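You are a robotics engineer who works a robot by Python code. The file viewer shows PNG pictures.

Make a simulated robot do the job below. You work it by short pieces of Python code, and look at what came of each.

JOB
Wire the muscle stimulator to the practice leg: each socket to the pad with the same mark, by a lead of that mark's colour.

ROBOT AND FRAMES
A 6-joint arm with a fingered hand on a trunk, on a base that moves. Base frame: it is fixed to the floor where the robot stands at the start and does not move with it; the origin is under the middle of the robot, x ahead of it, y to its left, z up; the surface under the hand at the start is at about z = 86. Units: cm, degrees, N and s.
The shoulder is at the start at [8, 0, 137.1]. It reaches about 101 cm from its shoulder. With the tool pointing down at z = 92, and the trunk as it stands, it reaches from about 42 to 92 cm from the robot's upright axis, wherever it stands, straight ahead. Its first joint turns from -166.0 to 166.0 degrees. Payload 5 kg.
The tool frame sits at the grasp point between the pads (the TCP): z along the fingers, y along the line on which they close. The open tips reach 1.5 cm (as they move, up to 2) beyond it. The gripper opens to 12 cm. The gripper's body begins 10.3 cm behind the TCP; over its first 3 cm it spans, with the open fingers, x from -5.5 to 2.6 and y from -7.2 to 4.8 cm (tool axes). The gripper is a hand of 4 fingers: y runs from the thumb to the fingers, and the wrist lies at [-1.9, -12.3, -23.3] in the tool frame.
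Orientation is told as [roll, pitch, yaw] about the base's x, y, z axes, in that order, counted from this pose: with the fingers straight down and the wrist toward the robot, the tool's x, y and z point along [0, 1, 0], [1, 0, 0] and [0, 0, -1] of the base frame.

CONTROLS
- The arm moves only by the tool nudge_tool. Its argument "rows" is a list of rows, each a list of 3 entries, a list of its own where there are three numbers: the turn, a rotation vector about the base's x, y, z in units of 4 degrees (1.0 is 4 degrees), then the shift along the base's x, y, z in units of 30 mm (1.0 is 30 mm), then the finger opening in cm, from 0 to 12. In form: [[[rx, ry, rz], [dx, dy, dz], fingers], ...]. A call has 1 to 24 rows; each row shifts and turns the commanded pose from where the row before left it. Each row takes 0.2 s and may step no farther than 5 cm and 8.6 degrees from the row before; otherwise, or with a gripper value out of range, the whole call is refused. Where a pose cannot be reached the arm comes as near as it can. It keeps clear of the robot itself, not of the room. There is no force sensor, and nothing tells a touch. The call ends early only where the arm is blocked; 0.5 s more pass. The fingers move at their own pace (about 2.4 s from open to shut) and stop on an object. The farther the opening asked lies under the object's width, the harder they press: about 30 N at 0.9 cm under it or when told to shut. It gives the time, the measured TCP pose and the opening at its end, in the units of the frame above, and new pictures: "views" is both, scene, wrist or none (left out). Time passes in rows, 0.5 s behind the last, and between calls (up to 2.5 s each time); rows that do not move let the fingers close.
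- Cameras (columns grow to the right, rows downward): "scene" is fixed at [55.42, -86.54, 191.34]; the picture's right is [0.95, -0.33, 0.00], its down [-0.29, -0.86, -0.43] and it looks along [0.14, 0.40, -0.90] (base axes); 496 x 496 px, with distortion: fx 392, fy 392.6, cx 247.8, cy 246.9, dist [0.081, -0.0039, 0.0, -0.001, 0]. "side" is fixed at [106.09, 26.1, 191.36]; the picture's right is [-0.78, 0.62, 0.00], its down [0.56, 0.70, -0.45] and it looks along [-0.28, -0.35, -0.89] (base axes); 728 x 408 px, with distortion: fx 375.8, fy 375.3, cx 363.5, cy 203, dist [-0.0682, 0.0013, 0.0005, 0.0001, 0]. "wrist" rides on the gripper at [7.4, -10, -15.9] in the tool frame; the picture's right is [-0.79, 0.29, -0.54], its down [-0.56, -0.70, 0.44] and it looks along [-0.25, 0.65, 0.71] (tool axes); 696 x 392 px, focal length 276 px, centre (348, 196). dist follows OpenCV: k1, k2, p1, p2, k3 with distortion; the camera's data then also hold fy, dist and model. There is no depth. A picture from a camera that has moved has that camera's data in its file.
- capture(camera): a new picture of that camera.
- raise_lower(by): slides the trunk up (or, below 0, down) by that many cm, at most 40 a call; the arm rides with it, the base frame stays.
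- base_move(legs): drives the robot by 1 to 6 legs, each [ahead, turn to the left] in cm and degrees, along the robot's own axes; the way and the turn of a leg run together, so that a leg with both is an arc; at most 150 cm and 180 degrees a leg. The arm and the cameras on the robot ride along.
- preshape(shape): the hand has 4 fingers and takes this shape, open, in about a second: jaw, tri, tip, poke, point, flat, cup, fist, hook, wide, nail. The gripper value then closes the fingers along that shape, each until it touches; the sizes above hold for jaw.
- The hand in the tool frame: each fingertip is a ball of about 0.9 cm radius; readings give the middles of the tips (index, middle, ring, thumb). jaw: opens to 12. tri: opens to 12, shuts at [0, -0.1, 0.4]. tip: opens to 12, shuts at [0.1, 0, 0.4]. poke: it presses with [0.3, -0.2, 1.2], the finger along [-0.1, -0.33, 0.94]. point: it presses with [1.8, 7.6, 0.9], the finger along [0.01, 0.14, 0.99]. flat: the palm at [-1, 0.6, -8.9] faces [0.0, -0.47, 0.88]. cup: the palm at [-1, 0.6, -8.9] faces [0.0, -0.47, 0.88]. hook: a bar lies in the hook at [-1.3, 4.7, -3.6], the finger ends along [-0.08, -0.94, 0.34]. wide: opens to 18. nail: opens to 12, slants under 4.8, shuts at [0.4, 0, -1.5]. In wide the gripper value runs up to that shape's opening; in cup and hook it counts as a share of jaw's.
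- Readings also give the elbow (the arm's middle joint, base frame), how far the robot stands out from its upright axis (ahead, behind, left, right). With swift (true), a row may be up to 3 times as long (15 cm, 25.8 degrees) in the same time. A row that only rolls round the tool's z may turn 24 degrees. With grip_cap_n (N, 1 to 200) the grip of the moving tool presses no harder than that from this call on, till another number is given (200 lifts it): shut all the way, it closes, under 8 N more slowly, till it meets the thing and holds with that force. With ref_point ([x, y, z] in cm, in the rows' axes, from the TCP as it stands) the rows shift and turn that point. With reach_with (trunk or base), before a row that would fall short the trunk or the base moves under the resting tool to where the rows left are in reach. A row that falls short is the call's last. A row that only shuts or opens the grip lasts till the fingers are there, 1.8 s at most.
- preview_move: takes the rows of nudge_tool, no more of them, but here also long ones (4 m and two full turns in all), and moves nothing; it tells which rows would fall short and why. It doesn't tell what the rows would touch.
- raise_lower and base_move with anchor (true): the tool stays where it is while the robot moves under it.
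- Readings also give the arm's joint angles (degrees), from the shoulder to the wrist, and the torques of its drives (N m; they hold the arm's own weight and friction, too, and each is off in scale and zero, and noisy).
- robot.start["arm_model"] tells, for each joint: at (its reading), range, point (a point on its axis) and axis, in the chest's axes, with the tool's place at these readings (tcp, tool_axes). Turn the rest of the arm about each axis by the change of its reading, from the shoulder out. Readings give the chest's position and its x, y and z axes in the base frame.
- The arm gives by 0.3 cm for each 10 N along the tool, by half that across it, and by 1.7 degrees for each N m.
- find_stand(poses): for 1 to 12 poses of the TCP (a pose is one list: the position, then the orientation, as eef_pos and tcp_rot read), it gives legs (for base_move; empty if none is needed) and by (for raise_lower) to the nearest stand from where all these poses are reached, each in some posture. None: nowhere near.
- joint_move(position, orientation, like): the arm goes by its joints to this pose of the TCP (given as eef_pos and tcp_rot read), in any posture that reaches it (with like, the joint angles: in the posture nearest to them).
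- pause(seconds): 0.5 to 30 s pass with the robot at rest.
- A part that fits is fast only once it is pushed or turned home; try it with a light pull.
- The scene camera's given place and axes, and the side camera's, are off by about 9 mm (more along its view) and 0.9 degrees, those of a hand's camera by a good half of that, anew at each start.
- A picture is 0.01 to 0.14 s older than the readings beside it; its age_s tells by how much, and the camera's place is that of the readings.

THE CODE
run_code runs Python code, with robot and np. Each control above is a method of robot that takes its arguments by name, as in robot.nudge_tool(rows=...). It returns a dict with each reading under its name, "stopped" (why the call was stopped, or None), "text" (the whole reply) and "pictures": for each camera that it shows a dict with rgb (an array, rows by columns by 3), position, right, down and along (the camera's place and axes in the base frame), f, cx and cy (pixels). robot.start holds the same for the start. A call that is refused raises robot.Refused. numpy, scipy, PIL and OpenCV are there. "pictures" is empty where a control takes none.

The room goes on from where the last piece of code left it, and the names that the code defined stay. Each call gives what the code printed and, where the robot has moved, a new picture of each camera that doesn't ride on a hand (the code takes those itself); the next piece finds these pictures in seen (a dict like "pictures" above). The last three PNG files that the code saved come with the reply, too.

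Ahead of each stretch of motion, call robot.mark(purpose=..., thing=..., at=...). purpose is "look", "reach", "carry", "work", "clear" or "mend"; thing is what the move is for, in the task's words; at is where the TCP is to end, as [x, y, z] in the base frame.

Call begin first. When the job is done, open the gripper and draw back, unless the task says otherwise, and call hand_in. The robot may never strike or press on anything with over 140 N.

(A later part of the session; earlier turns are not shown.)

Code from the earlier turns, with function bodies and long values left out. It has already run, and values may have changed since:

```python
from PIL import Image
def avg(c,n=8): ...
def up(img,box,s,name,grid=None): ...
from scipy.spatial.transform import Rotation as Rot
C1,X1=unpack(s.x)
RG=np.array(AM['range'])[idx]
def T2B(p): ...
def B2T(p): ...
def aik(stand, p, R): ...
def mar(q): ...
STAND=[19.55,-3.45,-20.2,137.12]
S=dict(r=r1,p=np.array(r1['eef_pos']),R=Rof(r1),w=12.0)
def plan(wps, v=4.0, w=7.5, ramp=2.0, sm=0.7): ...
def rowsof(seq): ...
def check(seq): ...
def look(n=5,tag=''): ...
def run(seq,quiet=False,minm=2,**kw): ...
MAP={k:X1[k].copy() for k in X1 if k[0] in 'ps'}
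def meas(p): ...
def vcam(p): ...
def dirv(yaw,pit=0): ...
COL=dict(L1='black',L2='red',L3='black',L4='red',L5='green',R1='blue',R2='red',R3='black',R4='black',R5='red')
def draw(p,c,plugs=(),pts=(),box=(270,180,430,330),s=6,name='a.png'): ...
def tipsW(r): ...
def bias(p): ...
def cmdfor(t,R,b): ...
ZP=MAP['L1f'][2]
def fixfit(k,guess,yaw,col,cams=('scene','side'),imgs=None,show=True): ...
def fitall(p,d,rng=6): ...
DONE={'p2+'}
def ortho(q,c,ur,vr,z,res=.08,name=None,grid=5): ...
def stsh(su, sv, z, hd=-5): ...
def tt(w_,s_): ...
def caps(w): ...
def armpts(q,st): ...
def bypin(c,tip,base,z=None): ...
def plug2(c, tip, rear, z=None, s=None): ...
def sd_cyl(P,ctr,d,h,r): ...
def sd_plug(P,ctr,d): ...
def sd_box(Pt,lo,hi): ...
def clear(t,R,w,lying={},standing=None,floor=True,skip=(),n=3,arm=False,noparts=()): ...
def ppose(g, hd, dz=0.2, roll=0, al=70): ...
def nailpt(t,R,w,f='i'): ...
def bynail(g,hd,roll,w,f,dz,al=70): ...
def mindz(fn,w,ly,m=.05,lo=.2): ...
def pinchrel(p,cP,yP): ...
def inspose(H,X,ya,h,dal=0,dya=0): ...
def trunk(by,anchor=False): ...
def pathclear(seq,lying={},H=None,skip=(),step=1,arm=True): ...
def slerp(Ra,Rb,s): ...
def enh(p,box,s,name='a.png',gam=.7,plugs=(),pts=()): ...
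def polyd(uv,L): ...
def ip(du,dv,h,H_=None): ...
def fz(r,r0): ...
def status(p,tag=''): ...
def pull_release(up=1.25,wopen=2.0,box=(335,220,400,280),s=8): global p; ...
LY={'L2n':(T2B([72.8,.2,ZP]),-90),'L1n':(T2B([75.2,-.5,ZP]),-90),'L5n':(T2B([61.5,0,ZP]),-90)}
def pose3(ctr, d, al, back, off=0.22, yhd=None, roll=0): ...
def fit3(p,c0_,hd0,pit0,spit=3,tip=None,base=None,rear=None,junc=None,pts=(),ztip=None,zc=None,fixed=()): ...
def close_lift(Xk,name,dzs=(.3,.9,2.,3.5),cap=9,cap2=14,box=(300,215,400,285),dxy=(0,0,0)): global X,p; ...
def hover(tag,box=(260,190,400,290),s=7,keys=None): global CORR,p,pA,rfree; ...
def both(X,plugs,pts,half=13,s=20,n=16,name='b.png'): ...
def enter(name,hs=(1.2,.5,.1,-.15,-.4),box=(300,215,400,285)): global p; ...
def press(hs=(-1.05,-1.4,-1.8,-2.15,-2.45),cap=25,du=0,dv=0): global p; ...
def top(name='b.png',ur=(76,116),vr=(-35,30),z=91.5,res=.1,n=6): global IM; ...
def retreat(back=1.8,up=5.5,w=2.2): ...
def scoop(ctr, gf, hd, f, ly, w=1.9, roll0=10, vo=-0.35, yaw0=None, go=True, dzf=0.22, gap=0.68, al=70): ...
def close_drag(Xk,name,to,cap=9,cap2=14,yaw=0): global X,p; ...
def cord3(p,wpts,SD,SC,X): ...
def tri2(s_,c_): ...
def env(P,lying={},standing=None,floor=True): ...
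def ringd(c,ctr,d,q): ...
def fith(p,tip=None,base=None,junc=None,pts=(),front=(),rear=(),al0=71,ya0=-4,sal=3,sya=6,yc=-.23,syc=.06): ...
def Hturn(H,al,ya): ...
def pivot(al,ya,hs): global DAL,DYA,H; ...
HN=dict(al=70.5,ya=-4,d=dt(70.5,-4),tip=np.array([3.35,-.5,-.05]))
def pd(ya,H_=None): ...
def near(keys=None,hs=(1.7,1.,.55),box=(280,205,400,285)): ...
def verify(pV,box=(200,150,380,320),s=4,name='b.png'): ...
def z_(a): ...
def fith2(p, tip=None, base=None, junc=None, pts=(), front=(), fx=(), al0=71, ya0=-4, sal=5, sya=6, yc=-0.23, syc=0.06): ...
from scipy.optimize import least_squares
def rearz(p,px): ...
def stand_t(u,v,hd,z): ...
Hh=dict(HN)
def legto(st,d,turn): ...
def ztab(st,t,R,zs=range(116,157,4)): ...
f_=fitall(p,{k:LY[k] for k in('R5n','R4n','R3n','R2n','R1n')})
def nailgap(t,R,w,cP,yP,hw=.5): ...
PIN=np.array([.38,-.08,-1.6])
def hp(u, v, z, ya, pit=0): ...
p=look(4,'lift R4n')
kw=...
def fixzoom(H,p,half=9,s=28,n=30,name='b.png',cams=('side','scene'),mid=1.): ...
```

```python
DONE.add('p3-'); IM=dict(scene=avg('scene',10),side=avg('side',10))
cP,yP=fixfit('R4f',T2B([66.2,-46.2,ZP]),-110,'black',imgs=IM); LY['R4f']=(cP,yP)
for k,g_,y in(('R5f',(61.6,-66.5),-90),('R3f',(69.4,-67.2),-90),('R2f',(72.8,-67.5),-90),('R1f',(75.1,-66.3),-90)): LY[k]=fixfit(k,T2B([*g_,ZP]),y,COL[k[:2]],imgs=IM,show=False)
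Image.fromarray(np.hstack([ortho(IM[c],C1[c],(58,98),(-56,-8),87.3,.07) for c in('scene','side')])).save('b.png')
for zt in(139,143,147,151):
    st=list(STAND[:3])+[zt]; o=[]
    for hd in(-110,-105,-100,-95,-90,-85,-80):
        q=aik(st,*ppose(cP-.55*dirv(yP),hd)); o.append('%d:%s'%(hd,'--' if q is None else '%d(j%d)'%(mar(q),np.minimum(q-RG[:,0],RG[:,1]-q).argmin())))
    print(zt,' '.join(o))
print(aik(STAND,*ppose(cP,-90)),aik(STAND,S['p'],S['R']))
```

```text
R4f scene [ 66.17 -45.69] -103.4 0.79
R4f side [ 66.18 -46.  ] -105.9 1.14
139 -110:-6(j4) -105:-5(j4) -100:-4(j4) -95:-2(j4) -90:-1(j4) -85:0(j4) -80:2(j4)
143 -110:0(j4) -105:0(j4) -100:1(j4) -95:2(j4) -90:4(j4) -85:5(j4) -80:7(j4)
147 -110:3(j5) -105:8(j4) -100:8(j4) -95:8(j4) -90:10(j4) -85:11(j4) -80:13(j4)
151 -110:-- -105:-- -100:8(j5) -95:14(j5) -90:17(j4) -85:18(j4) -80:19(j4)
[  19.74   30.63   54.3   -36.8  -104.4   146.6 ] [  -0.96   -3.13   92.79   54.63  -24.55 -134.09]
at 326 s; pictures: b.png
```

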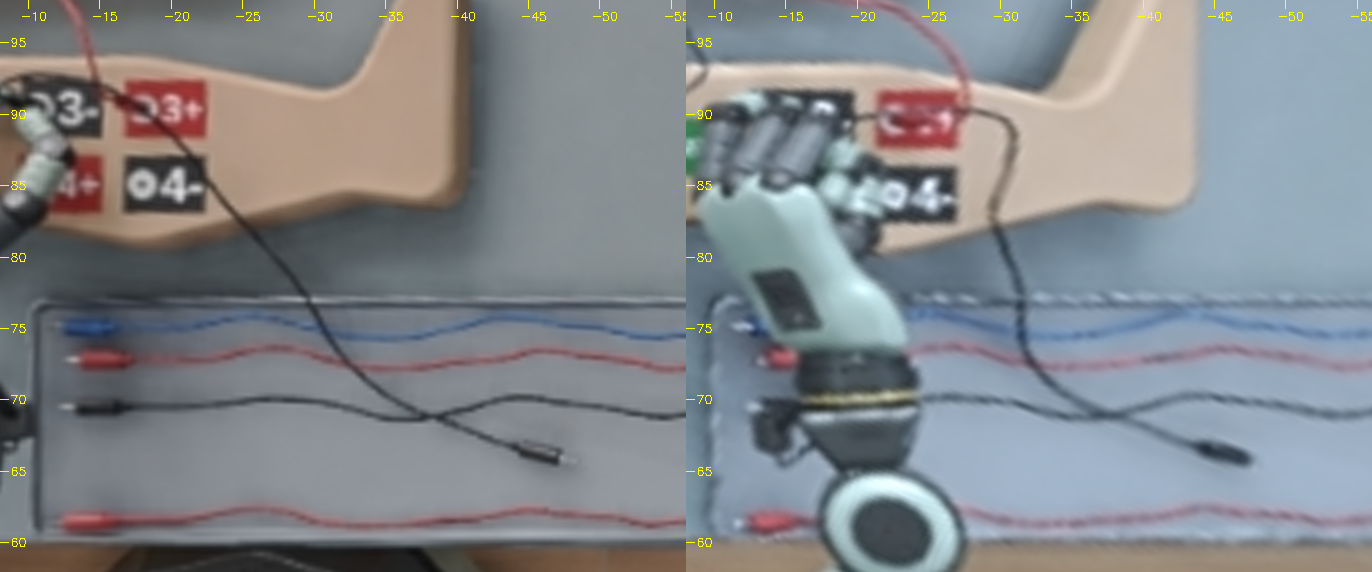

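```python
def other(q): q=q.copy(); q[3]=(q[3]+360)%360-180; q[4]*=-1; q[5]=(q[5]+360)%360-180; return q
st=lambda z:list(STAND[:3])+[z]
for nm,z,P_ in(('now',147,(S['p'],S['R'])),('retreat',147,retreat()[-1][:2]),('flip -100',147,ppose(cP,-100)),('flip -90',147,ppose(cP,-90)),('flip -100 up',147,ppose(cP,-100,12)),('flip -100 up',138,ppose(cP,-100,5)),
   ('s3- hi',135,inspose(Hh,MAP['s3-'],121,14)),('s3-',122,inspose(Hh,MAP['s3-'],121,-1.5)),('sEMG',122,inspose(Hturn(Hh,63,-4),MAP['sEMG'],112,-1.5)),('s1+',125,inspose(Hh,MAP['s1+'],12,-1.5)),('R5n',147,ppose(T2B([66,-15,0]),90)),('R3n',147,ppose(T2B([66,-15,0]),110))):
    q=aik(st(z),*P_); print(nm,z,q.round(),other(q)[3:].round())
```

```text
now 147 [  -1.   -3.   93.   55.  -25. -134.] [-125.   25.   46.]
retreat 147 [  -2.   -6.  105.   40.  -30. -118.] [-140.   30.   62.]
flip -100 147 [  21.   36.   44.  -33. -106.  157.] [147. 106. -23.]
flip -90 147 [  20.   31.   54.  -37. -104.  147.] [143. 104. -33.]
flip -100 up 147 [  21.   34.   68.  -39. -124.  143.] [141. 124. -37.]
flip -100 up 138 [  21.   35.   71.  -40. -126.  141.] [140. 126. -39.]
s3- hi 135 [   4.   50.   56.   78.  -95. -149.] [-102.   95.   31.]
s3- 122 [   4.   50.   53.   78.  -94. -153.] [-102.   94.   27.]
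sEMG 122 [  12.   57.   41.   72.  -95. -152.] [-108.   95.   28.]
s1+ 125 [-49.  47.  53. -73. -74.   1.] [ 107.   74. -179.]
R5n 147 [ 30.  -9. 107.  39. -84. -40.] [-141.   84.  140.]
R3n 147 [ 29.  -2. 100.  42. -96. -54.] [-138.   96.  126.]
at 326 s; pictures: none, as the robot has not moved
```

```python
from scipy.interpolate import PchipInterpolator
def yp_path(keys,w,v=3.8,wr=8.2,ramp=1.5):
    # keys: (u,v,z,ya,pit); dense smooth curve through them, resampled into rows
    K=np.array(keys,float); d=np.r_[0,np.cumsum(np.maximum(np.linalg.norm(np.diff(K[:,:3],axis=0),axis=1)/v,np.linalg.norm(np.diff(K[:,3:5],axis=0),axis=1)/wr)+1e-3)]
    f=PchipInterpolator(d,K); ss=np.linspace(0,d[-1],60); P_=[hp(*f(s)[:5]) for s in ss]
    return [(a,R_,w) for a,R_ in P_[1:]]
def ypof(t,R):
    u=B2T(t+R@PIN); y=B2T(R[:,1]); d=B2T(R@HN['d']); s_=least_squares(lambda x:Rot.from_matrix(hp(0,0,0,*x)[1]@R.T).as_rotvec(),[np.degrees(np.arctan2(y[1],y[0])),np.degrees(np.arccos(np.clip(-d[2],-1,1)))]); return (*u,*s_.x)
def margins(seq): return [int(mar(aik(STAND,a,R_))) for a,R_,*_ in seq]
S0=dict(S); ST=list(STAND); wp=retreat(); S['p']=wp[-1][0]+[0,0,4]; STAND[3]=151
tH,RH=ppose(cP-.55*dirv(yP),-92,3.2); k0=ypof(S['p'],S['R']); k1=list(ypof(tH,RH)); k1[3]-=360 if k1[3]>0 else 0; print(np.round(k0,1),np.round(k1,1))
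wpA=yp_path([k0,(83,-17,107,10,45),(75,-28,105,-70,72),(68.5,-40,97,-145,85),k1],2.1)
wpA[-1]=(tH,RH,2.1)
seq=plan(wpA,v=3.8,w=8.2,ramp=1.5,sm=.4); print(check(seq),margins(seq),pathclear(seq,LY)); print(np.array([aik(STAND,a,R_) for a,R_,_ in seq])[::3].round())
S.update(S0); STAND[:]=ST
```

```text
[ 88.4 -11.5 102.6  55.2  -0.3] [  66.3  -45.3   90.5 -178.    90.5]
(34, 'margin', np.float64(7.9), 'min|q6|', 31, 'maxstep', 16) [41, 39, 35, 32, 30, 29, 28, 28, 27, 27, 27, 27, 27, 26, 25, 24, 22, 21, 20, 19, 17, 16, 15, 14, 12, 11, 10, 9, 8, 7, 8, 9, 10, 11] ((2.13, 'R4f', 'idx1'), 33)
[[  -2.   -6.  106.   37.  -31. -113.]
 [  -4.   -3.  114.   10.  -48.  -73.]
 [  -4.    3.  118.   -0.  -69.  -47.]
 [  -1.    6.  119.   -6.  -81.  -25.]
 [   1.    7.  119.  -13.  -87.   -4.]
 [   3.    7.  119.  -20.  -91.   18.]
 [   5.    7.  117.  -27.  -95.   39.]
 [   7.    8.  112.  -34.  -98.   60.]
 [   9.   11.  103.  -39. -102.   83.]
 [  13.   16.   90.  -41. -106.  106.]
 [  17.   24.   70.  -39. -107.  132.]
 [  19.   32.   51.  -36. -104.  150.]]
at 326 s; pictures: none, as the robot has not moved
```

```python
seq=plan(retreat(),v=3); r=run(seq); pV=look(4,'verify p3-'); verify(pV,box=(200,150,400,330),s=5)
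robot.mark(purpose='reach',thing='far plug of the black lead 3-',at=[float(x) for x in ppose(cP,-95)[0]])
r=trunk(4); top('a.png',ur=(58,100),vr=(-56,0),z=87.3,res=.08)
```

```text
t 328.3 tab [ 89.49 -12.18  98.28] err [-0.31  0.22 -0.14] [0.21 0.17 0.08] w 2.16 tips [0.41, 1.96, -1.54] [0.28, -2.11, -1.57] trunk 146.92
t 329.3 trunk 150.65 tab [ 89.51 -12.23 102.28] err [-0.3   0.17 -0.14] w 2.16 None
at 329 s; pictures: scene, side, b.png, a.png
```

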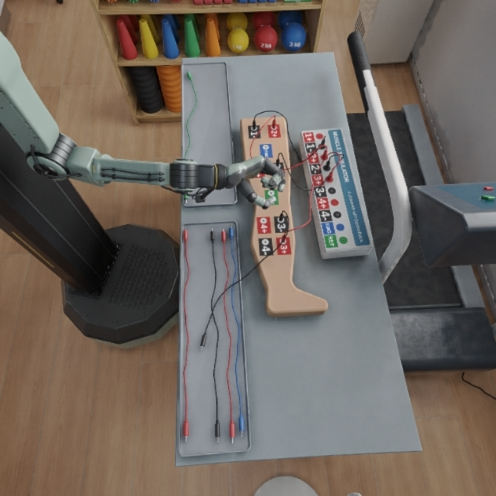

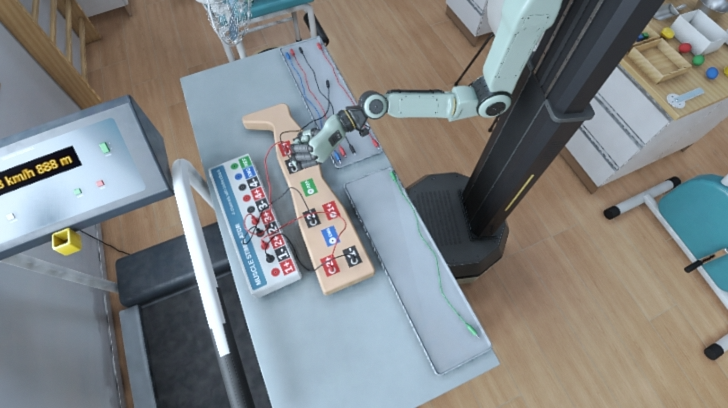

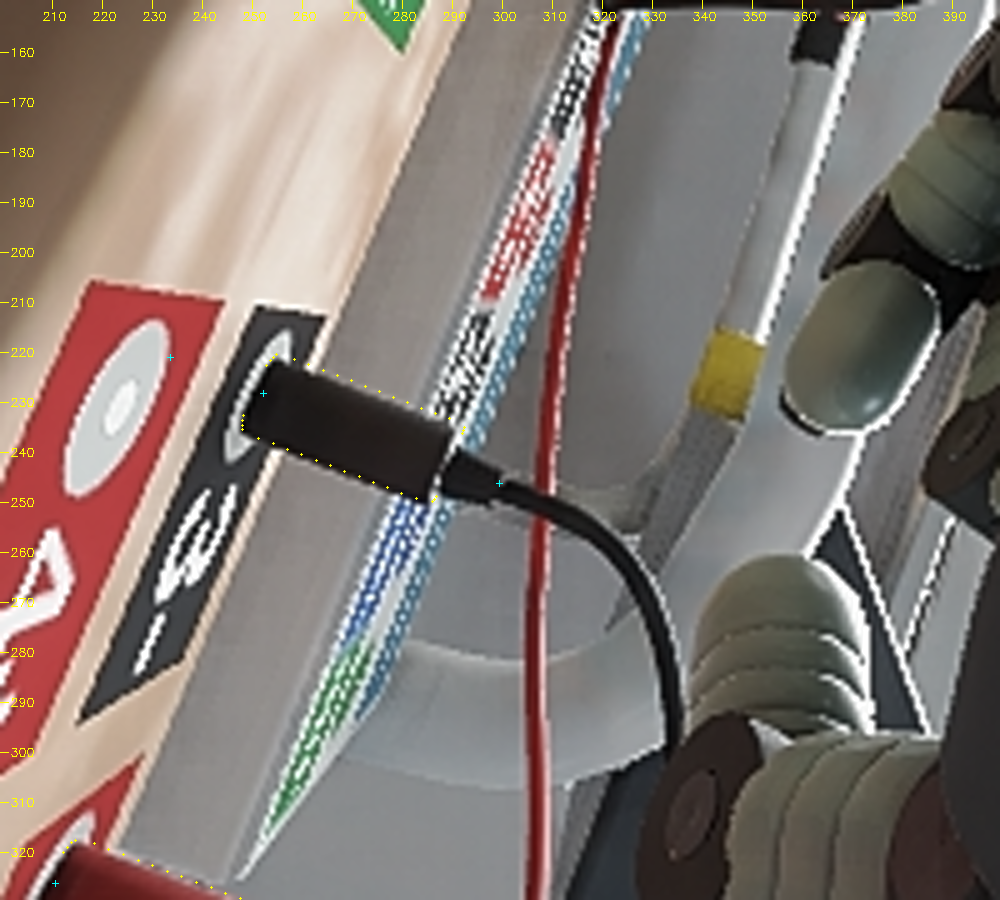

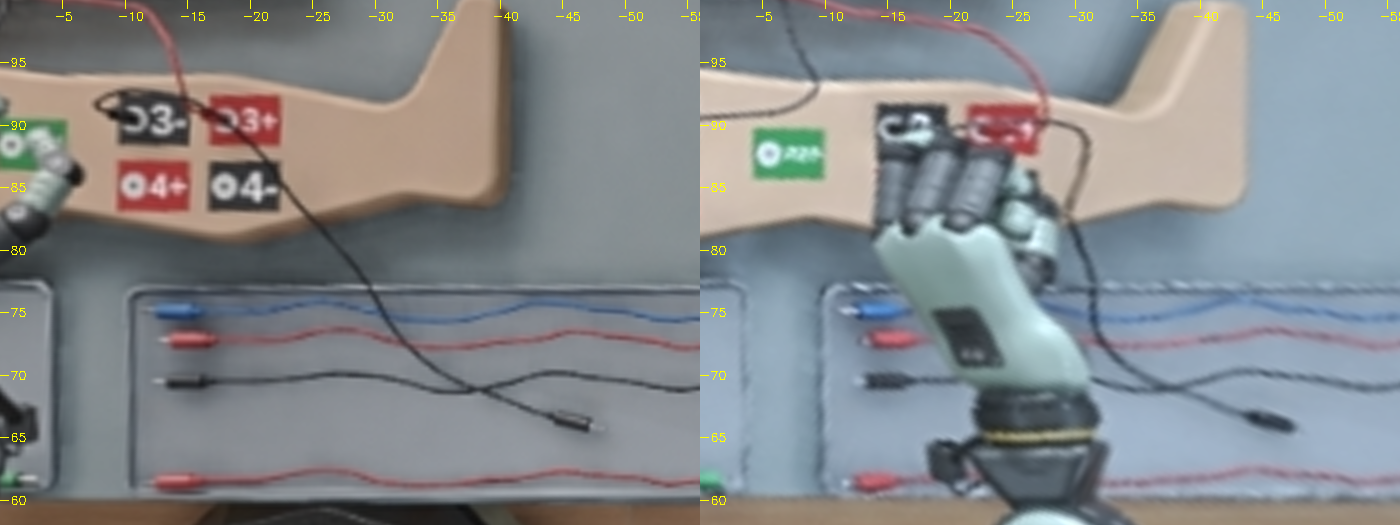

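```python
k0=ypof(S['p'],S['R']); wpA=yp_path([k0,(83,-17,107,10,45),(75,-28,105,-70,72),(68.5,-40,97,-145,85),k1],2.1); wpA[-1]=(tH,RH,2.1)
seq=plan(wpA,v=4.5,w=12,ramp=2.6,sm=.4); print(check(seq),pathclear(seq,LY))
assert len(seq)<=24
r=run(seq,swift=True); p=look(2); p=look(8,'R4f hover'); print(r['joint angles'])
f_=fitall(p,{'R4f':LY['R4f']}); Image.fromarray(p['rgb']).save('b.png')
draw(p,vcam(p),[(c_,dirv(y)) for c_,y in f_.values()],[],(270,215,390,315),8)
```

```text
(25, 'margin', np.float64(7.6), 'min|q6|', 31, 'maxstep', 18) ((2.13, 'R4f', 'idx1'), 24)
Traceback (most recent call last):
  File "code222", line 3, in <module>
    assert len(seq)<=24
           ^^^^^^^^^^^^
AssertionError
at 329 s; pictures: none, as the robot has not moved
```

```python
seq=plan(wpA,v=4.5,w=12.6,ramp=2.6,sm=.4); print(check(seq),pathclear(seq,LY))
assert len(seq)<=24
r=run(seq,swift=True); p=look(2); p=look(8,'R4f hover'); print(r['joint angles'])
f_=fitall(p,{'R4f':LY['R4f']}); Image.fromarray(p['rgb']).save('b.png')
draw(p,vcam(p),[(c_,dirv(y)) for c_,y in f_.values()],[],(270,215,390,315),8)
```

```text
(24, 'margin', np.float64(7.6), 'min|q6|', 31, 'maxstep', 18) ((2.13, 'R4f', 'idx1'), 23)
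t 334.6 tab [ 65.88 -45.28  88.76] err [-0.34  0.22 -0.11] [-0.  -0.1 -0.3] w 2.16 tips [0.41, 1.96, -1.54] [0.33, -1.98, -1.6] trunk 150.65
[19.4, 31.0, 0.0, 52.4, -35.7, -104.7, 149.7]
R4f [ 66.64 -45.84] -104.4 24 0.11
at 335 s; pictures: scene, side, b.png, a.png
```

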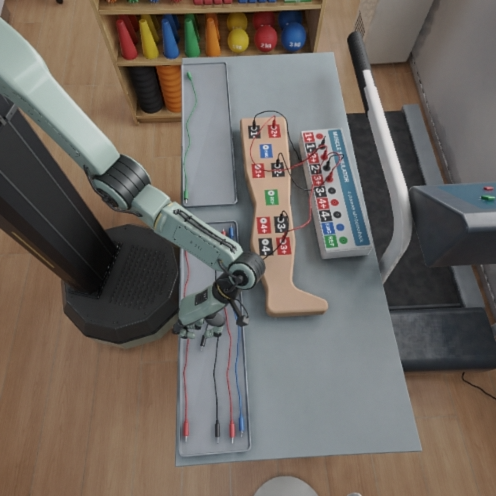

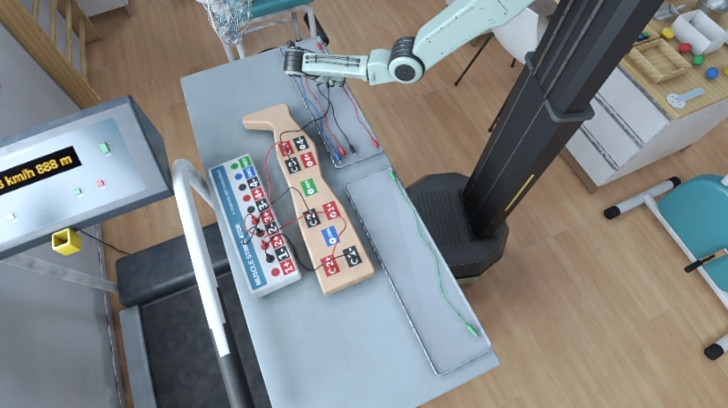

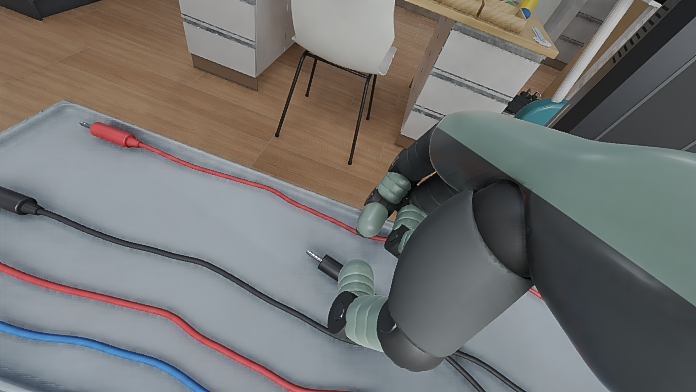

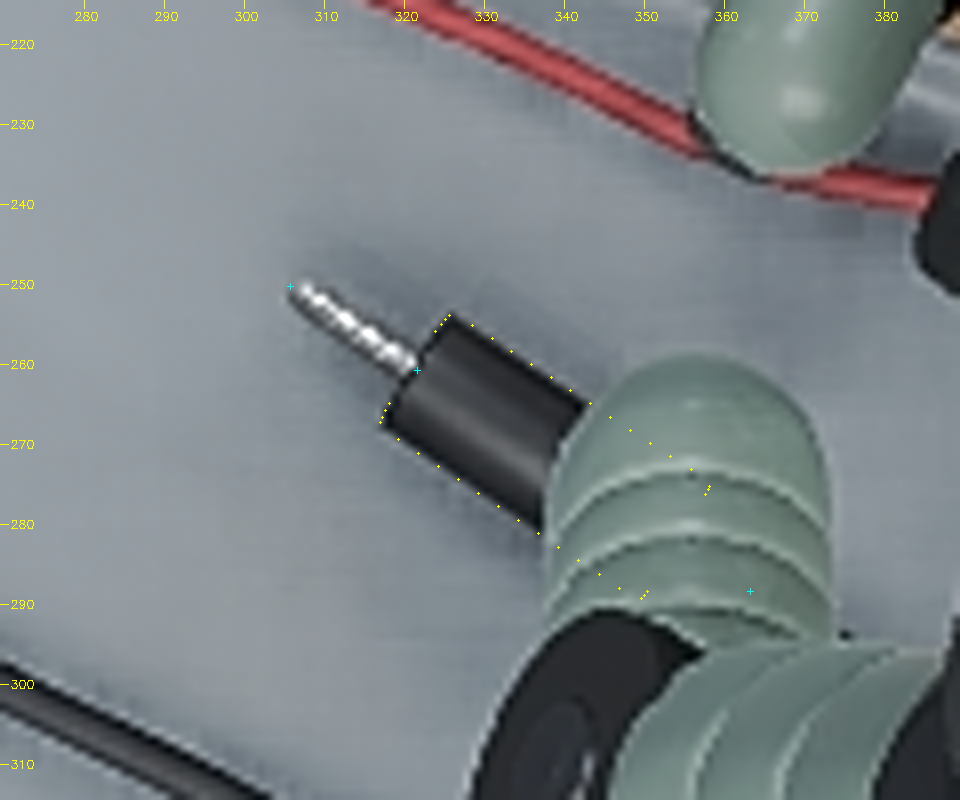

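```python
cP,yP=f_['R4f']; LY['R4f']=(cP,yP); hd=-94
tG,RG_=ppose(cP-.62*dirv(yP),hd,.24); b=bias(p); print(B2T(b[0]),clear(tG,RG_,2.1,LY,n=4),mar(aik(STAND,tG,RG_)),aik(STAND,tG,RG_).round())
b=(b[0]*[.9,.9,0]+[0,0,-.08],b[1])
seq=plan([(*cmdfor(tG+[0,0,1.2],RG_,b),2.1),(*cmdfor(tG,RG_,b),2.1,.35)],v=2,ramp=1,sm=.3); r=run(seq); print(tipsW(r))
p=look(4,'at R4f'); f_=fitall(p,{'R4f':LY['R4f']}); pinchrel(p,*f_['R4f'])
draw(p,vcam(p),[(c_,dirv(y)) for c_,y in f_.values()],[],(295,200,405,290),9)
```

```text
[-0.33  0.24 -0.1 ] [(-0.24, 'table', 'idx1'), (0.33, 'R4f', 'th1'), (1.07, 'rimR', 'idx2'), (10.19, 'leg', 'wrist')] 15.472256478504164 [ 19.  36.  38. -34. -98. 157.]
t 336.2 tab [ 66.67 -45.42  85.83] err [-0.34  0.21 -0.16] [ 0.03 -0.17  0.12] w 2.15 tips [0.41, 1.96, -1.54] [0.3, -2.14, -1.66] trunk 150.97
[[ 64.72 -45.16  87.41]
 [ 68.82 -45.27  87.5 ]]
R4f [ 66.72 -45.93] -105.4 32 0.17
pinch: along -0.72  side(+=index) 0.11  dz 0.17  hand hd 266.4 plug -105.4
at 336 s; pictures: scene, side, a.png
```

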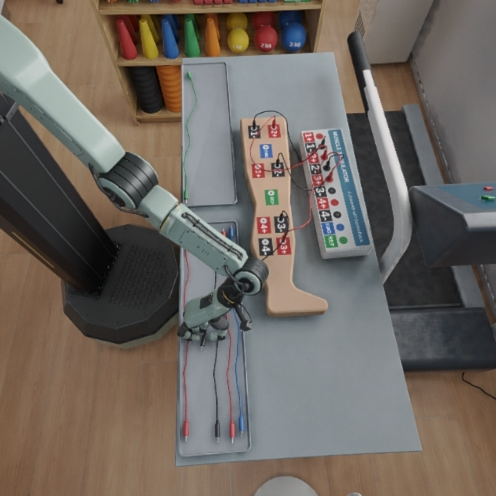

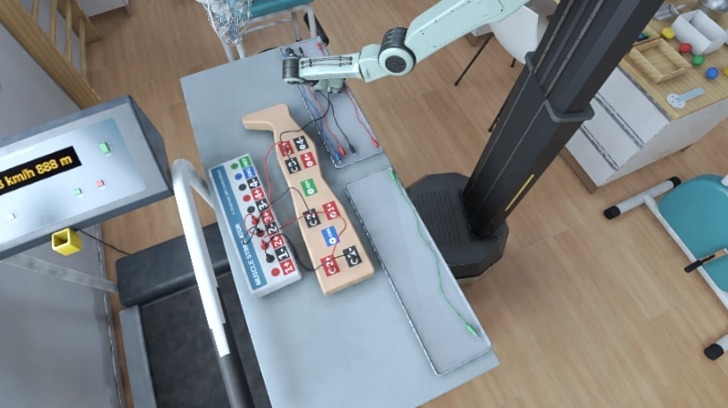

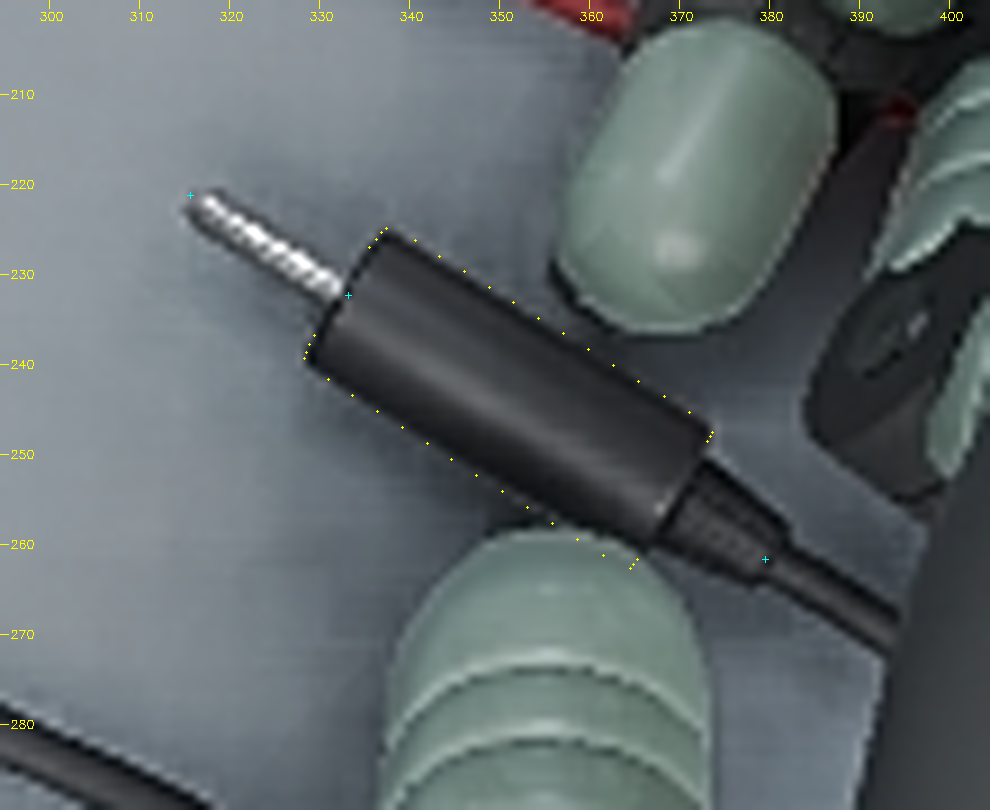

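```python
c3,d3=fit3(p,cP,yP,0,spit=2,tip=(315.4,221.5),base=(333,232.2),junc=(380.5,262),pts=[(340,226.9),(355,236.3),(370,245.7),(331,241.2),(342,248.3),(353,255.3)])
if c3[2]>ZP-.3:
    del LY['R4f']; close_lift('s3-','far plug of the black lead to socket 3-',dzs=(.3,.9,2.,3.2),dxy=(.3,.6,0))
```

```text
plug [ 66.61 -45.93  87.1 ] [-105.27    0.48] sd [0.17 0.06 0.28 1.49 2.04] worst 3.4
t 337.1 tab [ 66.66 -45.37  85.84] err [-0.35  0.26 -0.15] [ 0.03 -0.17  0.12] w 0.85 tips [0.54, 1.21, -1.41] [0.35, -1.57, -1.76] trunk 150.97
[87.35 87.62]
t 338.6 tab [ 66.97 -44.71  89.04] err [-0.33  0.33 -0.15] [ 0.04 -0.07  0.12] w 0.53 tips [0.59, 1.03, -1.56] [0.27, -1.57, -1.74] trunk 150.97
at 339 s; pictures: scene, side, a.png
```

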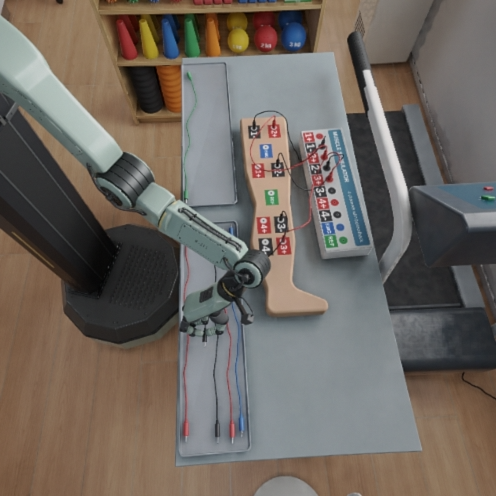

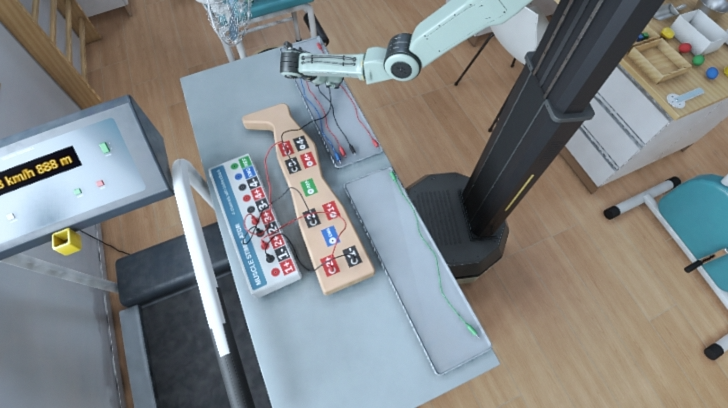

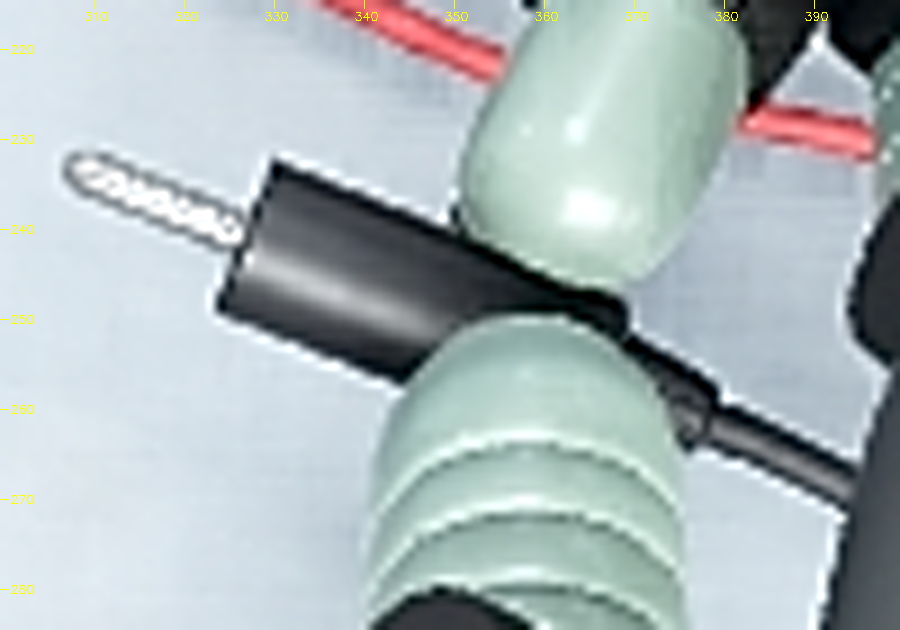

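```python
p['pose']=meas(p); H=fith2(p,tip=(306.5,232.8),base=(326.6,240.8),junc=(378,261),pts=[(325,249.6),(335,253.6),(343,256.6),(332,232.7),(345,237.8)],yc=-.27,ya0=-2,al0=70.5,sal=3)
YA=121; DAL=0; DYA=0; b=(T2B([-.2,.15,-.05]),np.eye(3)); X=MAP['s3-']
DROP=28; tE,RE,_=ip(0,0,2.6+DROP); kE=ypof(tE,RE); k0=list(ypof(S['p'],S['R'])); k0[3]-=360 if k0[3]>0 else 0; print(np.round(k0,1),np.round(kE,1),aik(STAND,tE,RE).round())
wpA=yp_path([k0,(70.5,-40,97,-150,86),(78,-33,105,-80,78),(88,-28,112,0,66),(98,-19,119,75,35),(103.5,-9,124,112,5),kE],0.); wpA[-1]=(tE,RE,0.)
seq=plan(wpA,v=4.5,w=10,ramp=2.6,sm=.4); print(check(seq),margins(seq),pathclear(seq,LY)); print(np.array([aik(STAND,a,R_) if aik(STAND,a,R_) is not None else np.zeros(6) for a,R_,_ in seq])[::3].round())
```

```text
in hand [ 1.07 -0.32 -0.88 70.08 -1.44] sd [0.04 0.06 0.11 2.67 1.71] tip [ 3.65 -0.39  0.05] worst 1.5 back 0.85 off 0.38 tip-hole [-39.13 -43.91  -1.63] dir [-0.04 -1.    0.  ] [ 0.6  0.1  0.4 -0.1 -0.3 -1.1 -1.5  0.8  0.   0.2 -0.7 -0.5 -0.1  0.1]
[  67.4  -44.9   90.8 -179.7   90.5] [106.   -4.5 126.2 121.    0.4] [   3.   51.   58.   76.  -95. -148.]
(35, 'margin', np.float64(6.1), 'min|q6|', 89, 'maxstep', 11) [9, 7, 6, 6, 7, 9, 11, 14, 16, 19, 21, 23, 24, 25, 26, 26, 25, 25, 24, 23, 22, 21, 21, 20, 20, 20, 20, 20, 21, 22, 22, 22, 20, 19, 19] ((3.55, 'table', 'idx1'), 0)
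[[  18.   32.   52.  -35. -106.  150.]
 [  13.   22.   78.  -41. -109.  122.]
 [   9.   16.   95.  -40. -103.   93.]
 [   9.   13.  106.  -33.  -96.   65.]
 [  10.   14.  110.  -20.  -90.   36.]
 [  13.   18.  109.   -3.  -89.    7.]
 [  14.   24.  104.   12.  -91.  -20.]
 [  13.   30.   98.   23.  -93.  -46.]
 [  11.   35.   93.   34.  -94.  -72.]
 [  10.   38.   87.   47.  -94.  -98.]
 [   9.   41.   78.   65.  -92. -125.]
 [   4.   50.   60.   76.  -95. -146.]]
at 339 s; pictures: none, as the robot has not moved
```

```python
seq=plan(wpA,v=5.5,w=15.6,ramp=3,sm=.4); print(check(seq)); assert len(seq)<=24
r=run(seq,swift=True); p=look(4,'high over s3-'); Image.fromarray(p['rgb']).save('a.png')
def crops(name='b.png',n=6):
    global IM
    IM=dict(scene=avg('scene',n),side=avg('side',n)); Image.fromarray(np.hstack([up(IM['scene']['rgb'],(220,90,400,290),4,None),up(IM['side']['rgb'],(190,100,380,300),4,None)])).save(name)
crops()
```

```text
(25, 'margin', np.float64(6.1), 'min|q6|', 89, 'maxstep', 15)
Traceback (most recent call last):
  File "code227", line 1, in <module>
    seq=plan(wpA,v=5.5,w=15.6,ramp=3,sm=.4); print(check(seq)); assert len(seq)<=24
                                                                       ^^^^^^^^^^^^
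AssertionError
at 339 s; pictures: none, as the robot has not moved
```

```python
def fit24(wp,v=4.,w=8.2,ramp=2.8,sm=.4):
    for f in np.arange(1,2.2,.03):
        seq=plan(wp,v=v*f**.5,w=w*f,ramp=ramp,sm=sm)
        if len(seq)<=24: break
    rows=np.array([np.r_[np.linalg.norm(a)*4,np.linalg.norm(c)*3] for a,c,_ in rowsof(seq)]).max(0); print('rows',len(seq),'max deg, cm',rows.round(1))
    return seq,dict(swift=True) if rows[0]>8.55 or rows[1]>4.95 else {}
def crops(name='b.png',n=6):
    global IM
    IM=dict(scene=avg('scene',n),side=avg('side',n)); Image.fromarray(np.hstack([up(IM['scene']['rgb'],(220,90,400,290),4,None),up(IM['side']['rgb'],(190,100,380,300),4,None)])).save(name)
seq,kw_=fit24(wpA); print(check(seq))
r=run(seq,**kw_); p=look(4,'high over s3-'); Image.fromarray(p['rgb']).save('a.png'); crops()
```

```text
rows 24 max deg, cm [15.6  4.7]
(24, 'margin', np.float64(6.1), 'min|q6|', 89, 'maxstep', 16)
t 343.9 tab [107.07  -3.33 125.76] err [-0.26  0.24 -0.25] [ 0.12 -0.07 -0.  ] w 0.32 tips [0.54, 0.79, -1.39] [0.39, -1.48, -1.7] trunk 150.97
at 344 s; pictures: scene, side, a.png, b.png
```

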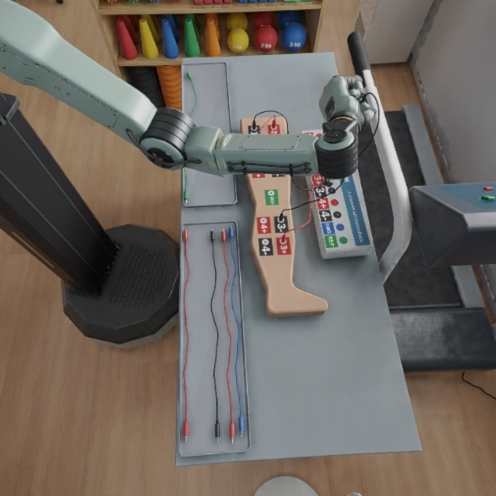

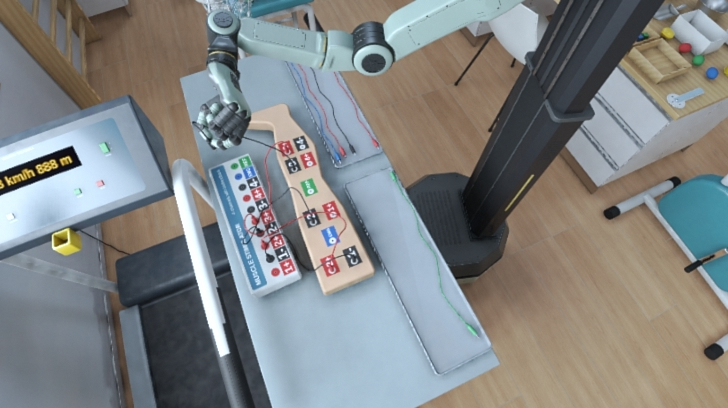

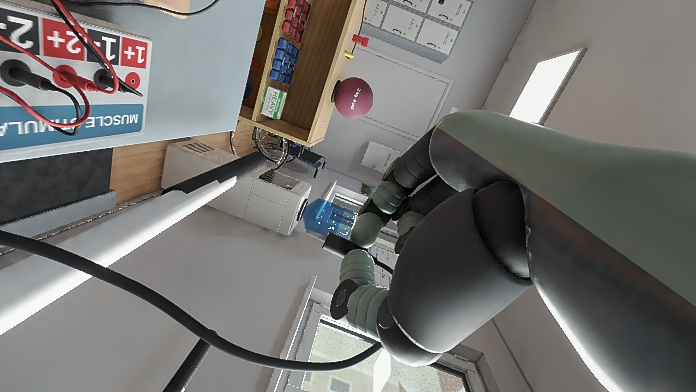

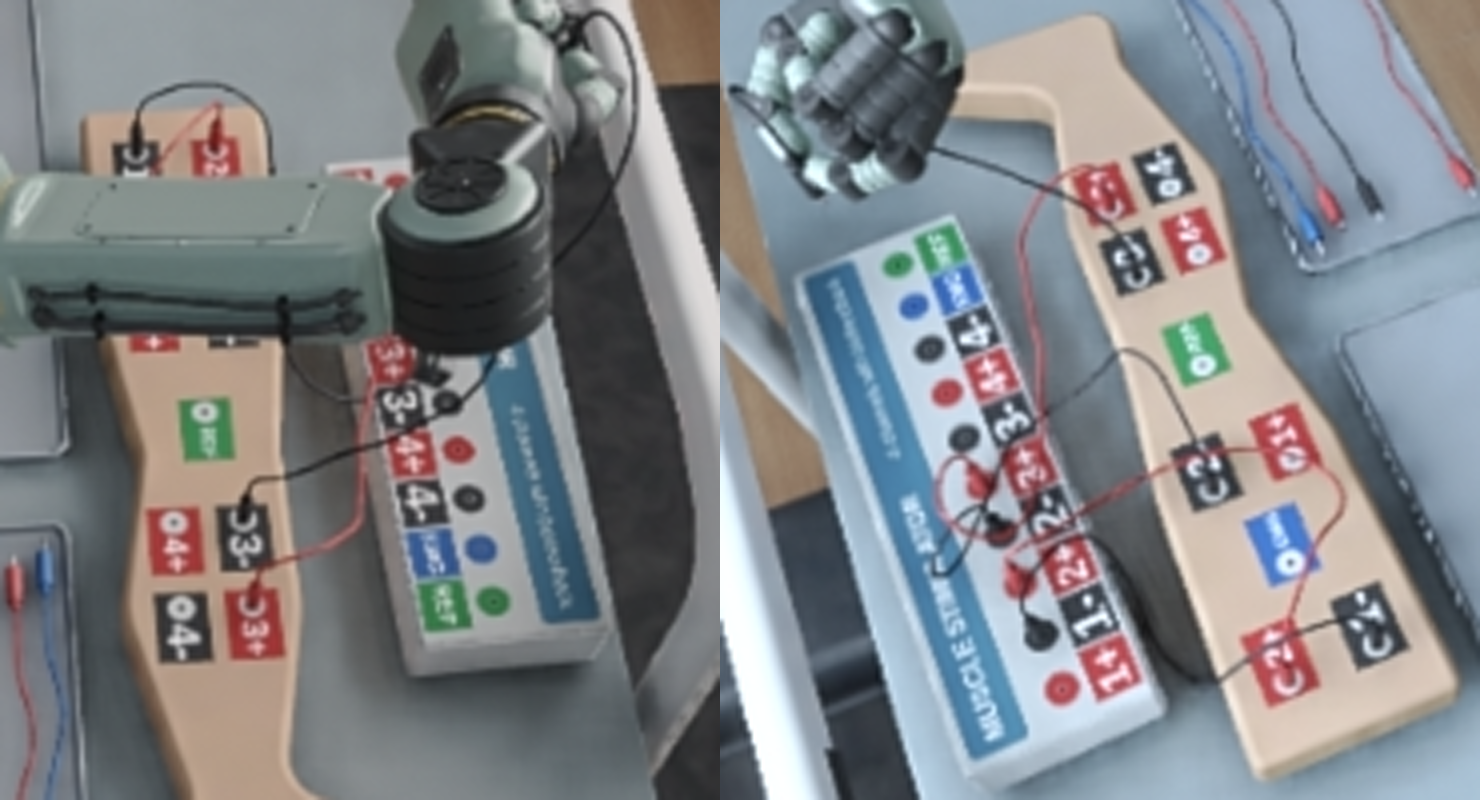

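```python
print(clear(S['p']-[0,0,DROP+.3],S['R'],.5,LY,n=3))
r=trunk(-DROP+.2); hover('over s3-',box=(240,170,400,290),s=6); crops()
t0,R0=p['pose']; enh(p,(295,218,395,278),10,name='c.png',gam=.6,plugs=[(t0+R0@H['c'],R0@H['d'])])
```

```text
[(2.66, 's3+', 'idx1'), (4.19, 'stim', 'cam'), (4.9, 'leg', 'cam')]
t 347.8 trunk 123.47 tab [107.12  -3.38  98.04] err [-0.22  0.19 -0.17] w 0.32 None
   p2- [352.2   11.25] [ 0.22 -0.28] r 0.96 n 39 rms 0.052 con 91
   s2- [300.51 183.23] [ 0.08 -0.4 ] r 1.16 n 38 rms 0.031 con 83
   s3- [264.46 221.72] [ 0.14 -0.29] r 1.18 n 48 rms 0.013 con 138
   s4+ [231.2  257.07] [ 0.17 -0.23] r 1.19 n 48 rms 0.008 con 131
   s4- [171.32 320.68] [ 0.19 -0.22] r 1.19 n 48 rms 0.006 con 130
pnp ['s3-', 's4+', 's4-'] [-0.17  0.22  0.01] res 0.6
tip-hole [-0.19  0.27  2.75] bias [-0.39  0.41 -0.1 ]
at 348 s; pictures: scene, side, a.png, b.png, c.png
```

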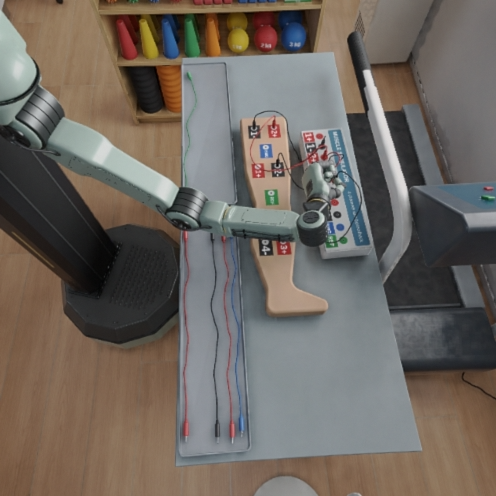

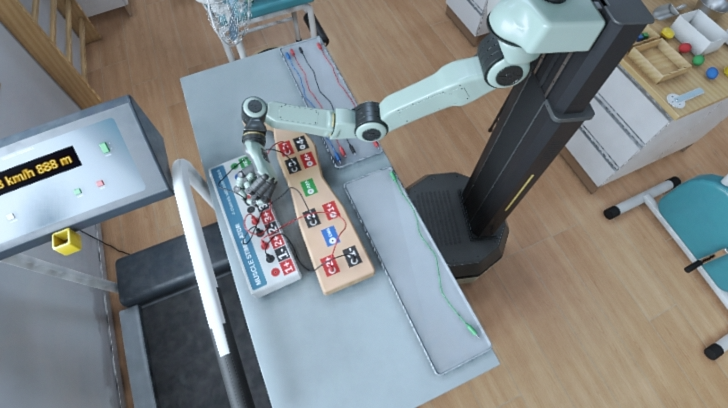

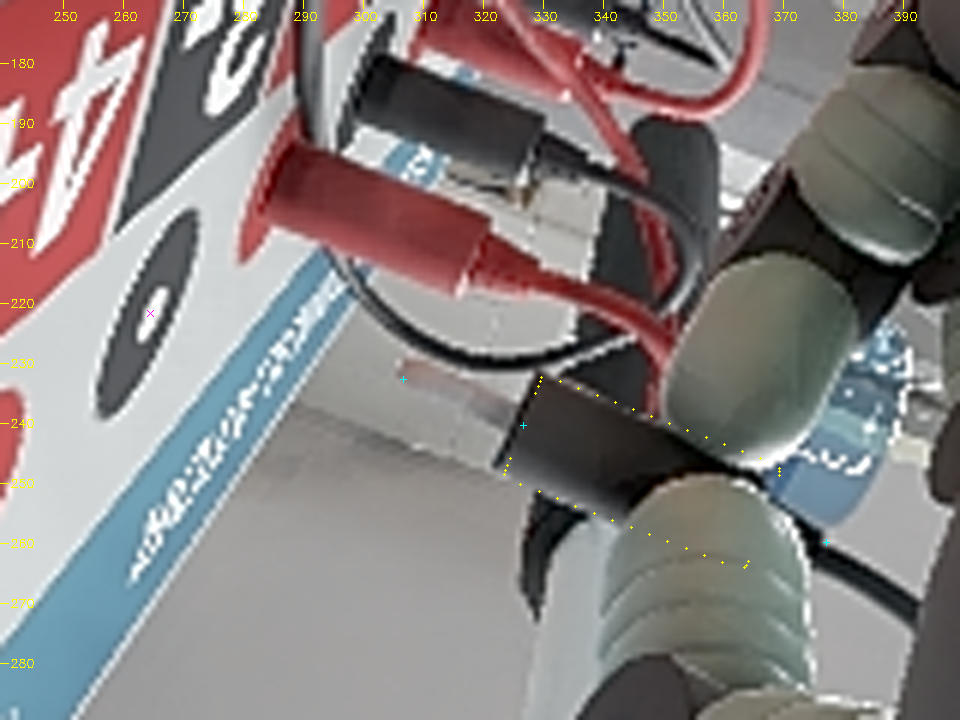

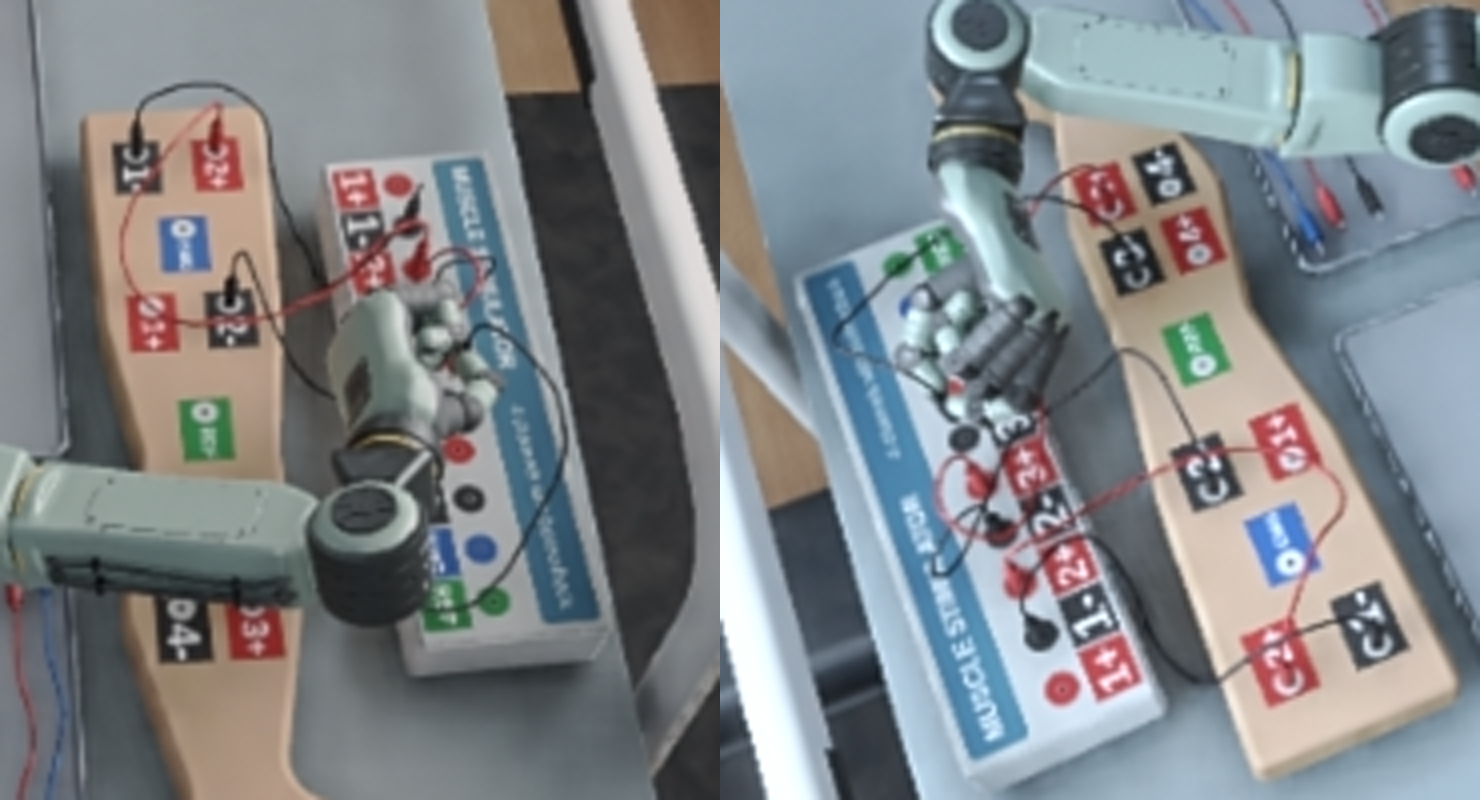

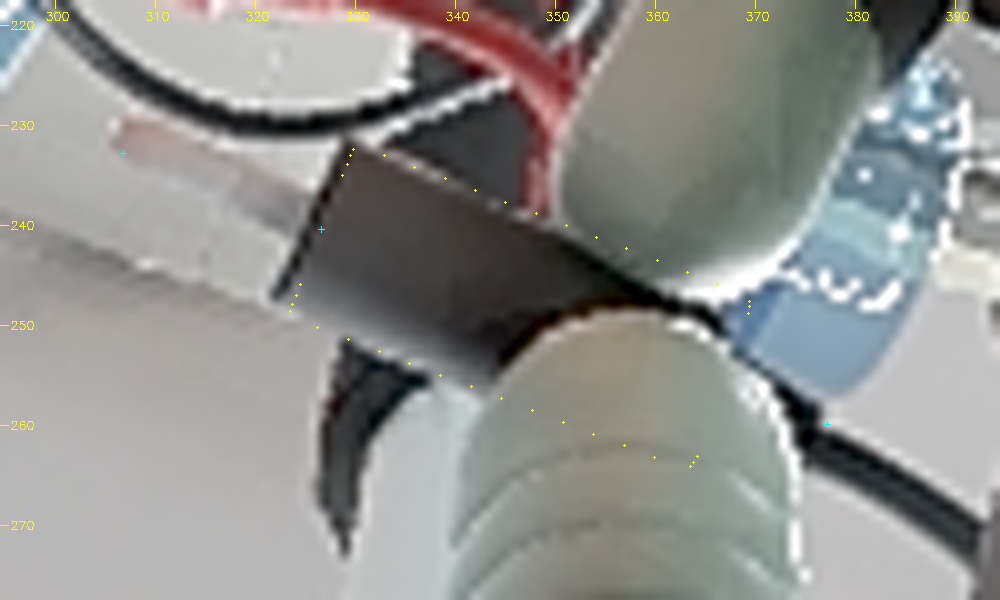

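```python
kw=dict(tip=(305.4,230.3),base=(325.2,239.3),junc=(375.3,261.5),pts=[(323.5,248.2),(333,252.8),(341,256.4),(332,232.4),(345,238.2)],yc=-.3,ya0=-1,al0=70,sal=2)
H=fith2(p,**kw); fixzoom(H,p,half=11,s=23)
enh(p,(298,222,345,258),22,name='a.png',gam=.6)
```

```text
in hand [ 1.16 -0.29 -0.74 70.44  1.89] sd [0.04 0.06 0.11 1.96 1.34] tip [ 3.75 -0.2   0.18] worst 1.4 back 0.98 off 0.50 tip-hole [-0.21  0.48  2.62] dir [-0.04  0.05 -1.  ] [ 1.   0.   0.  -0.5 -0.4 -1.4 -0.3  1.1  0.4 -0.3 -0.4 -0.4  0.2  0.5]
at 348 s; pictures: b.png, a.png
```

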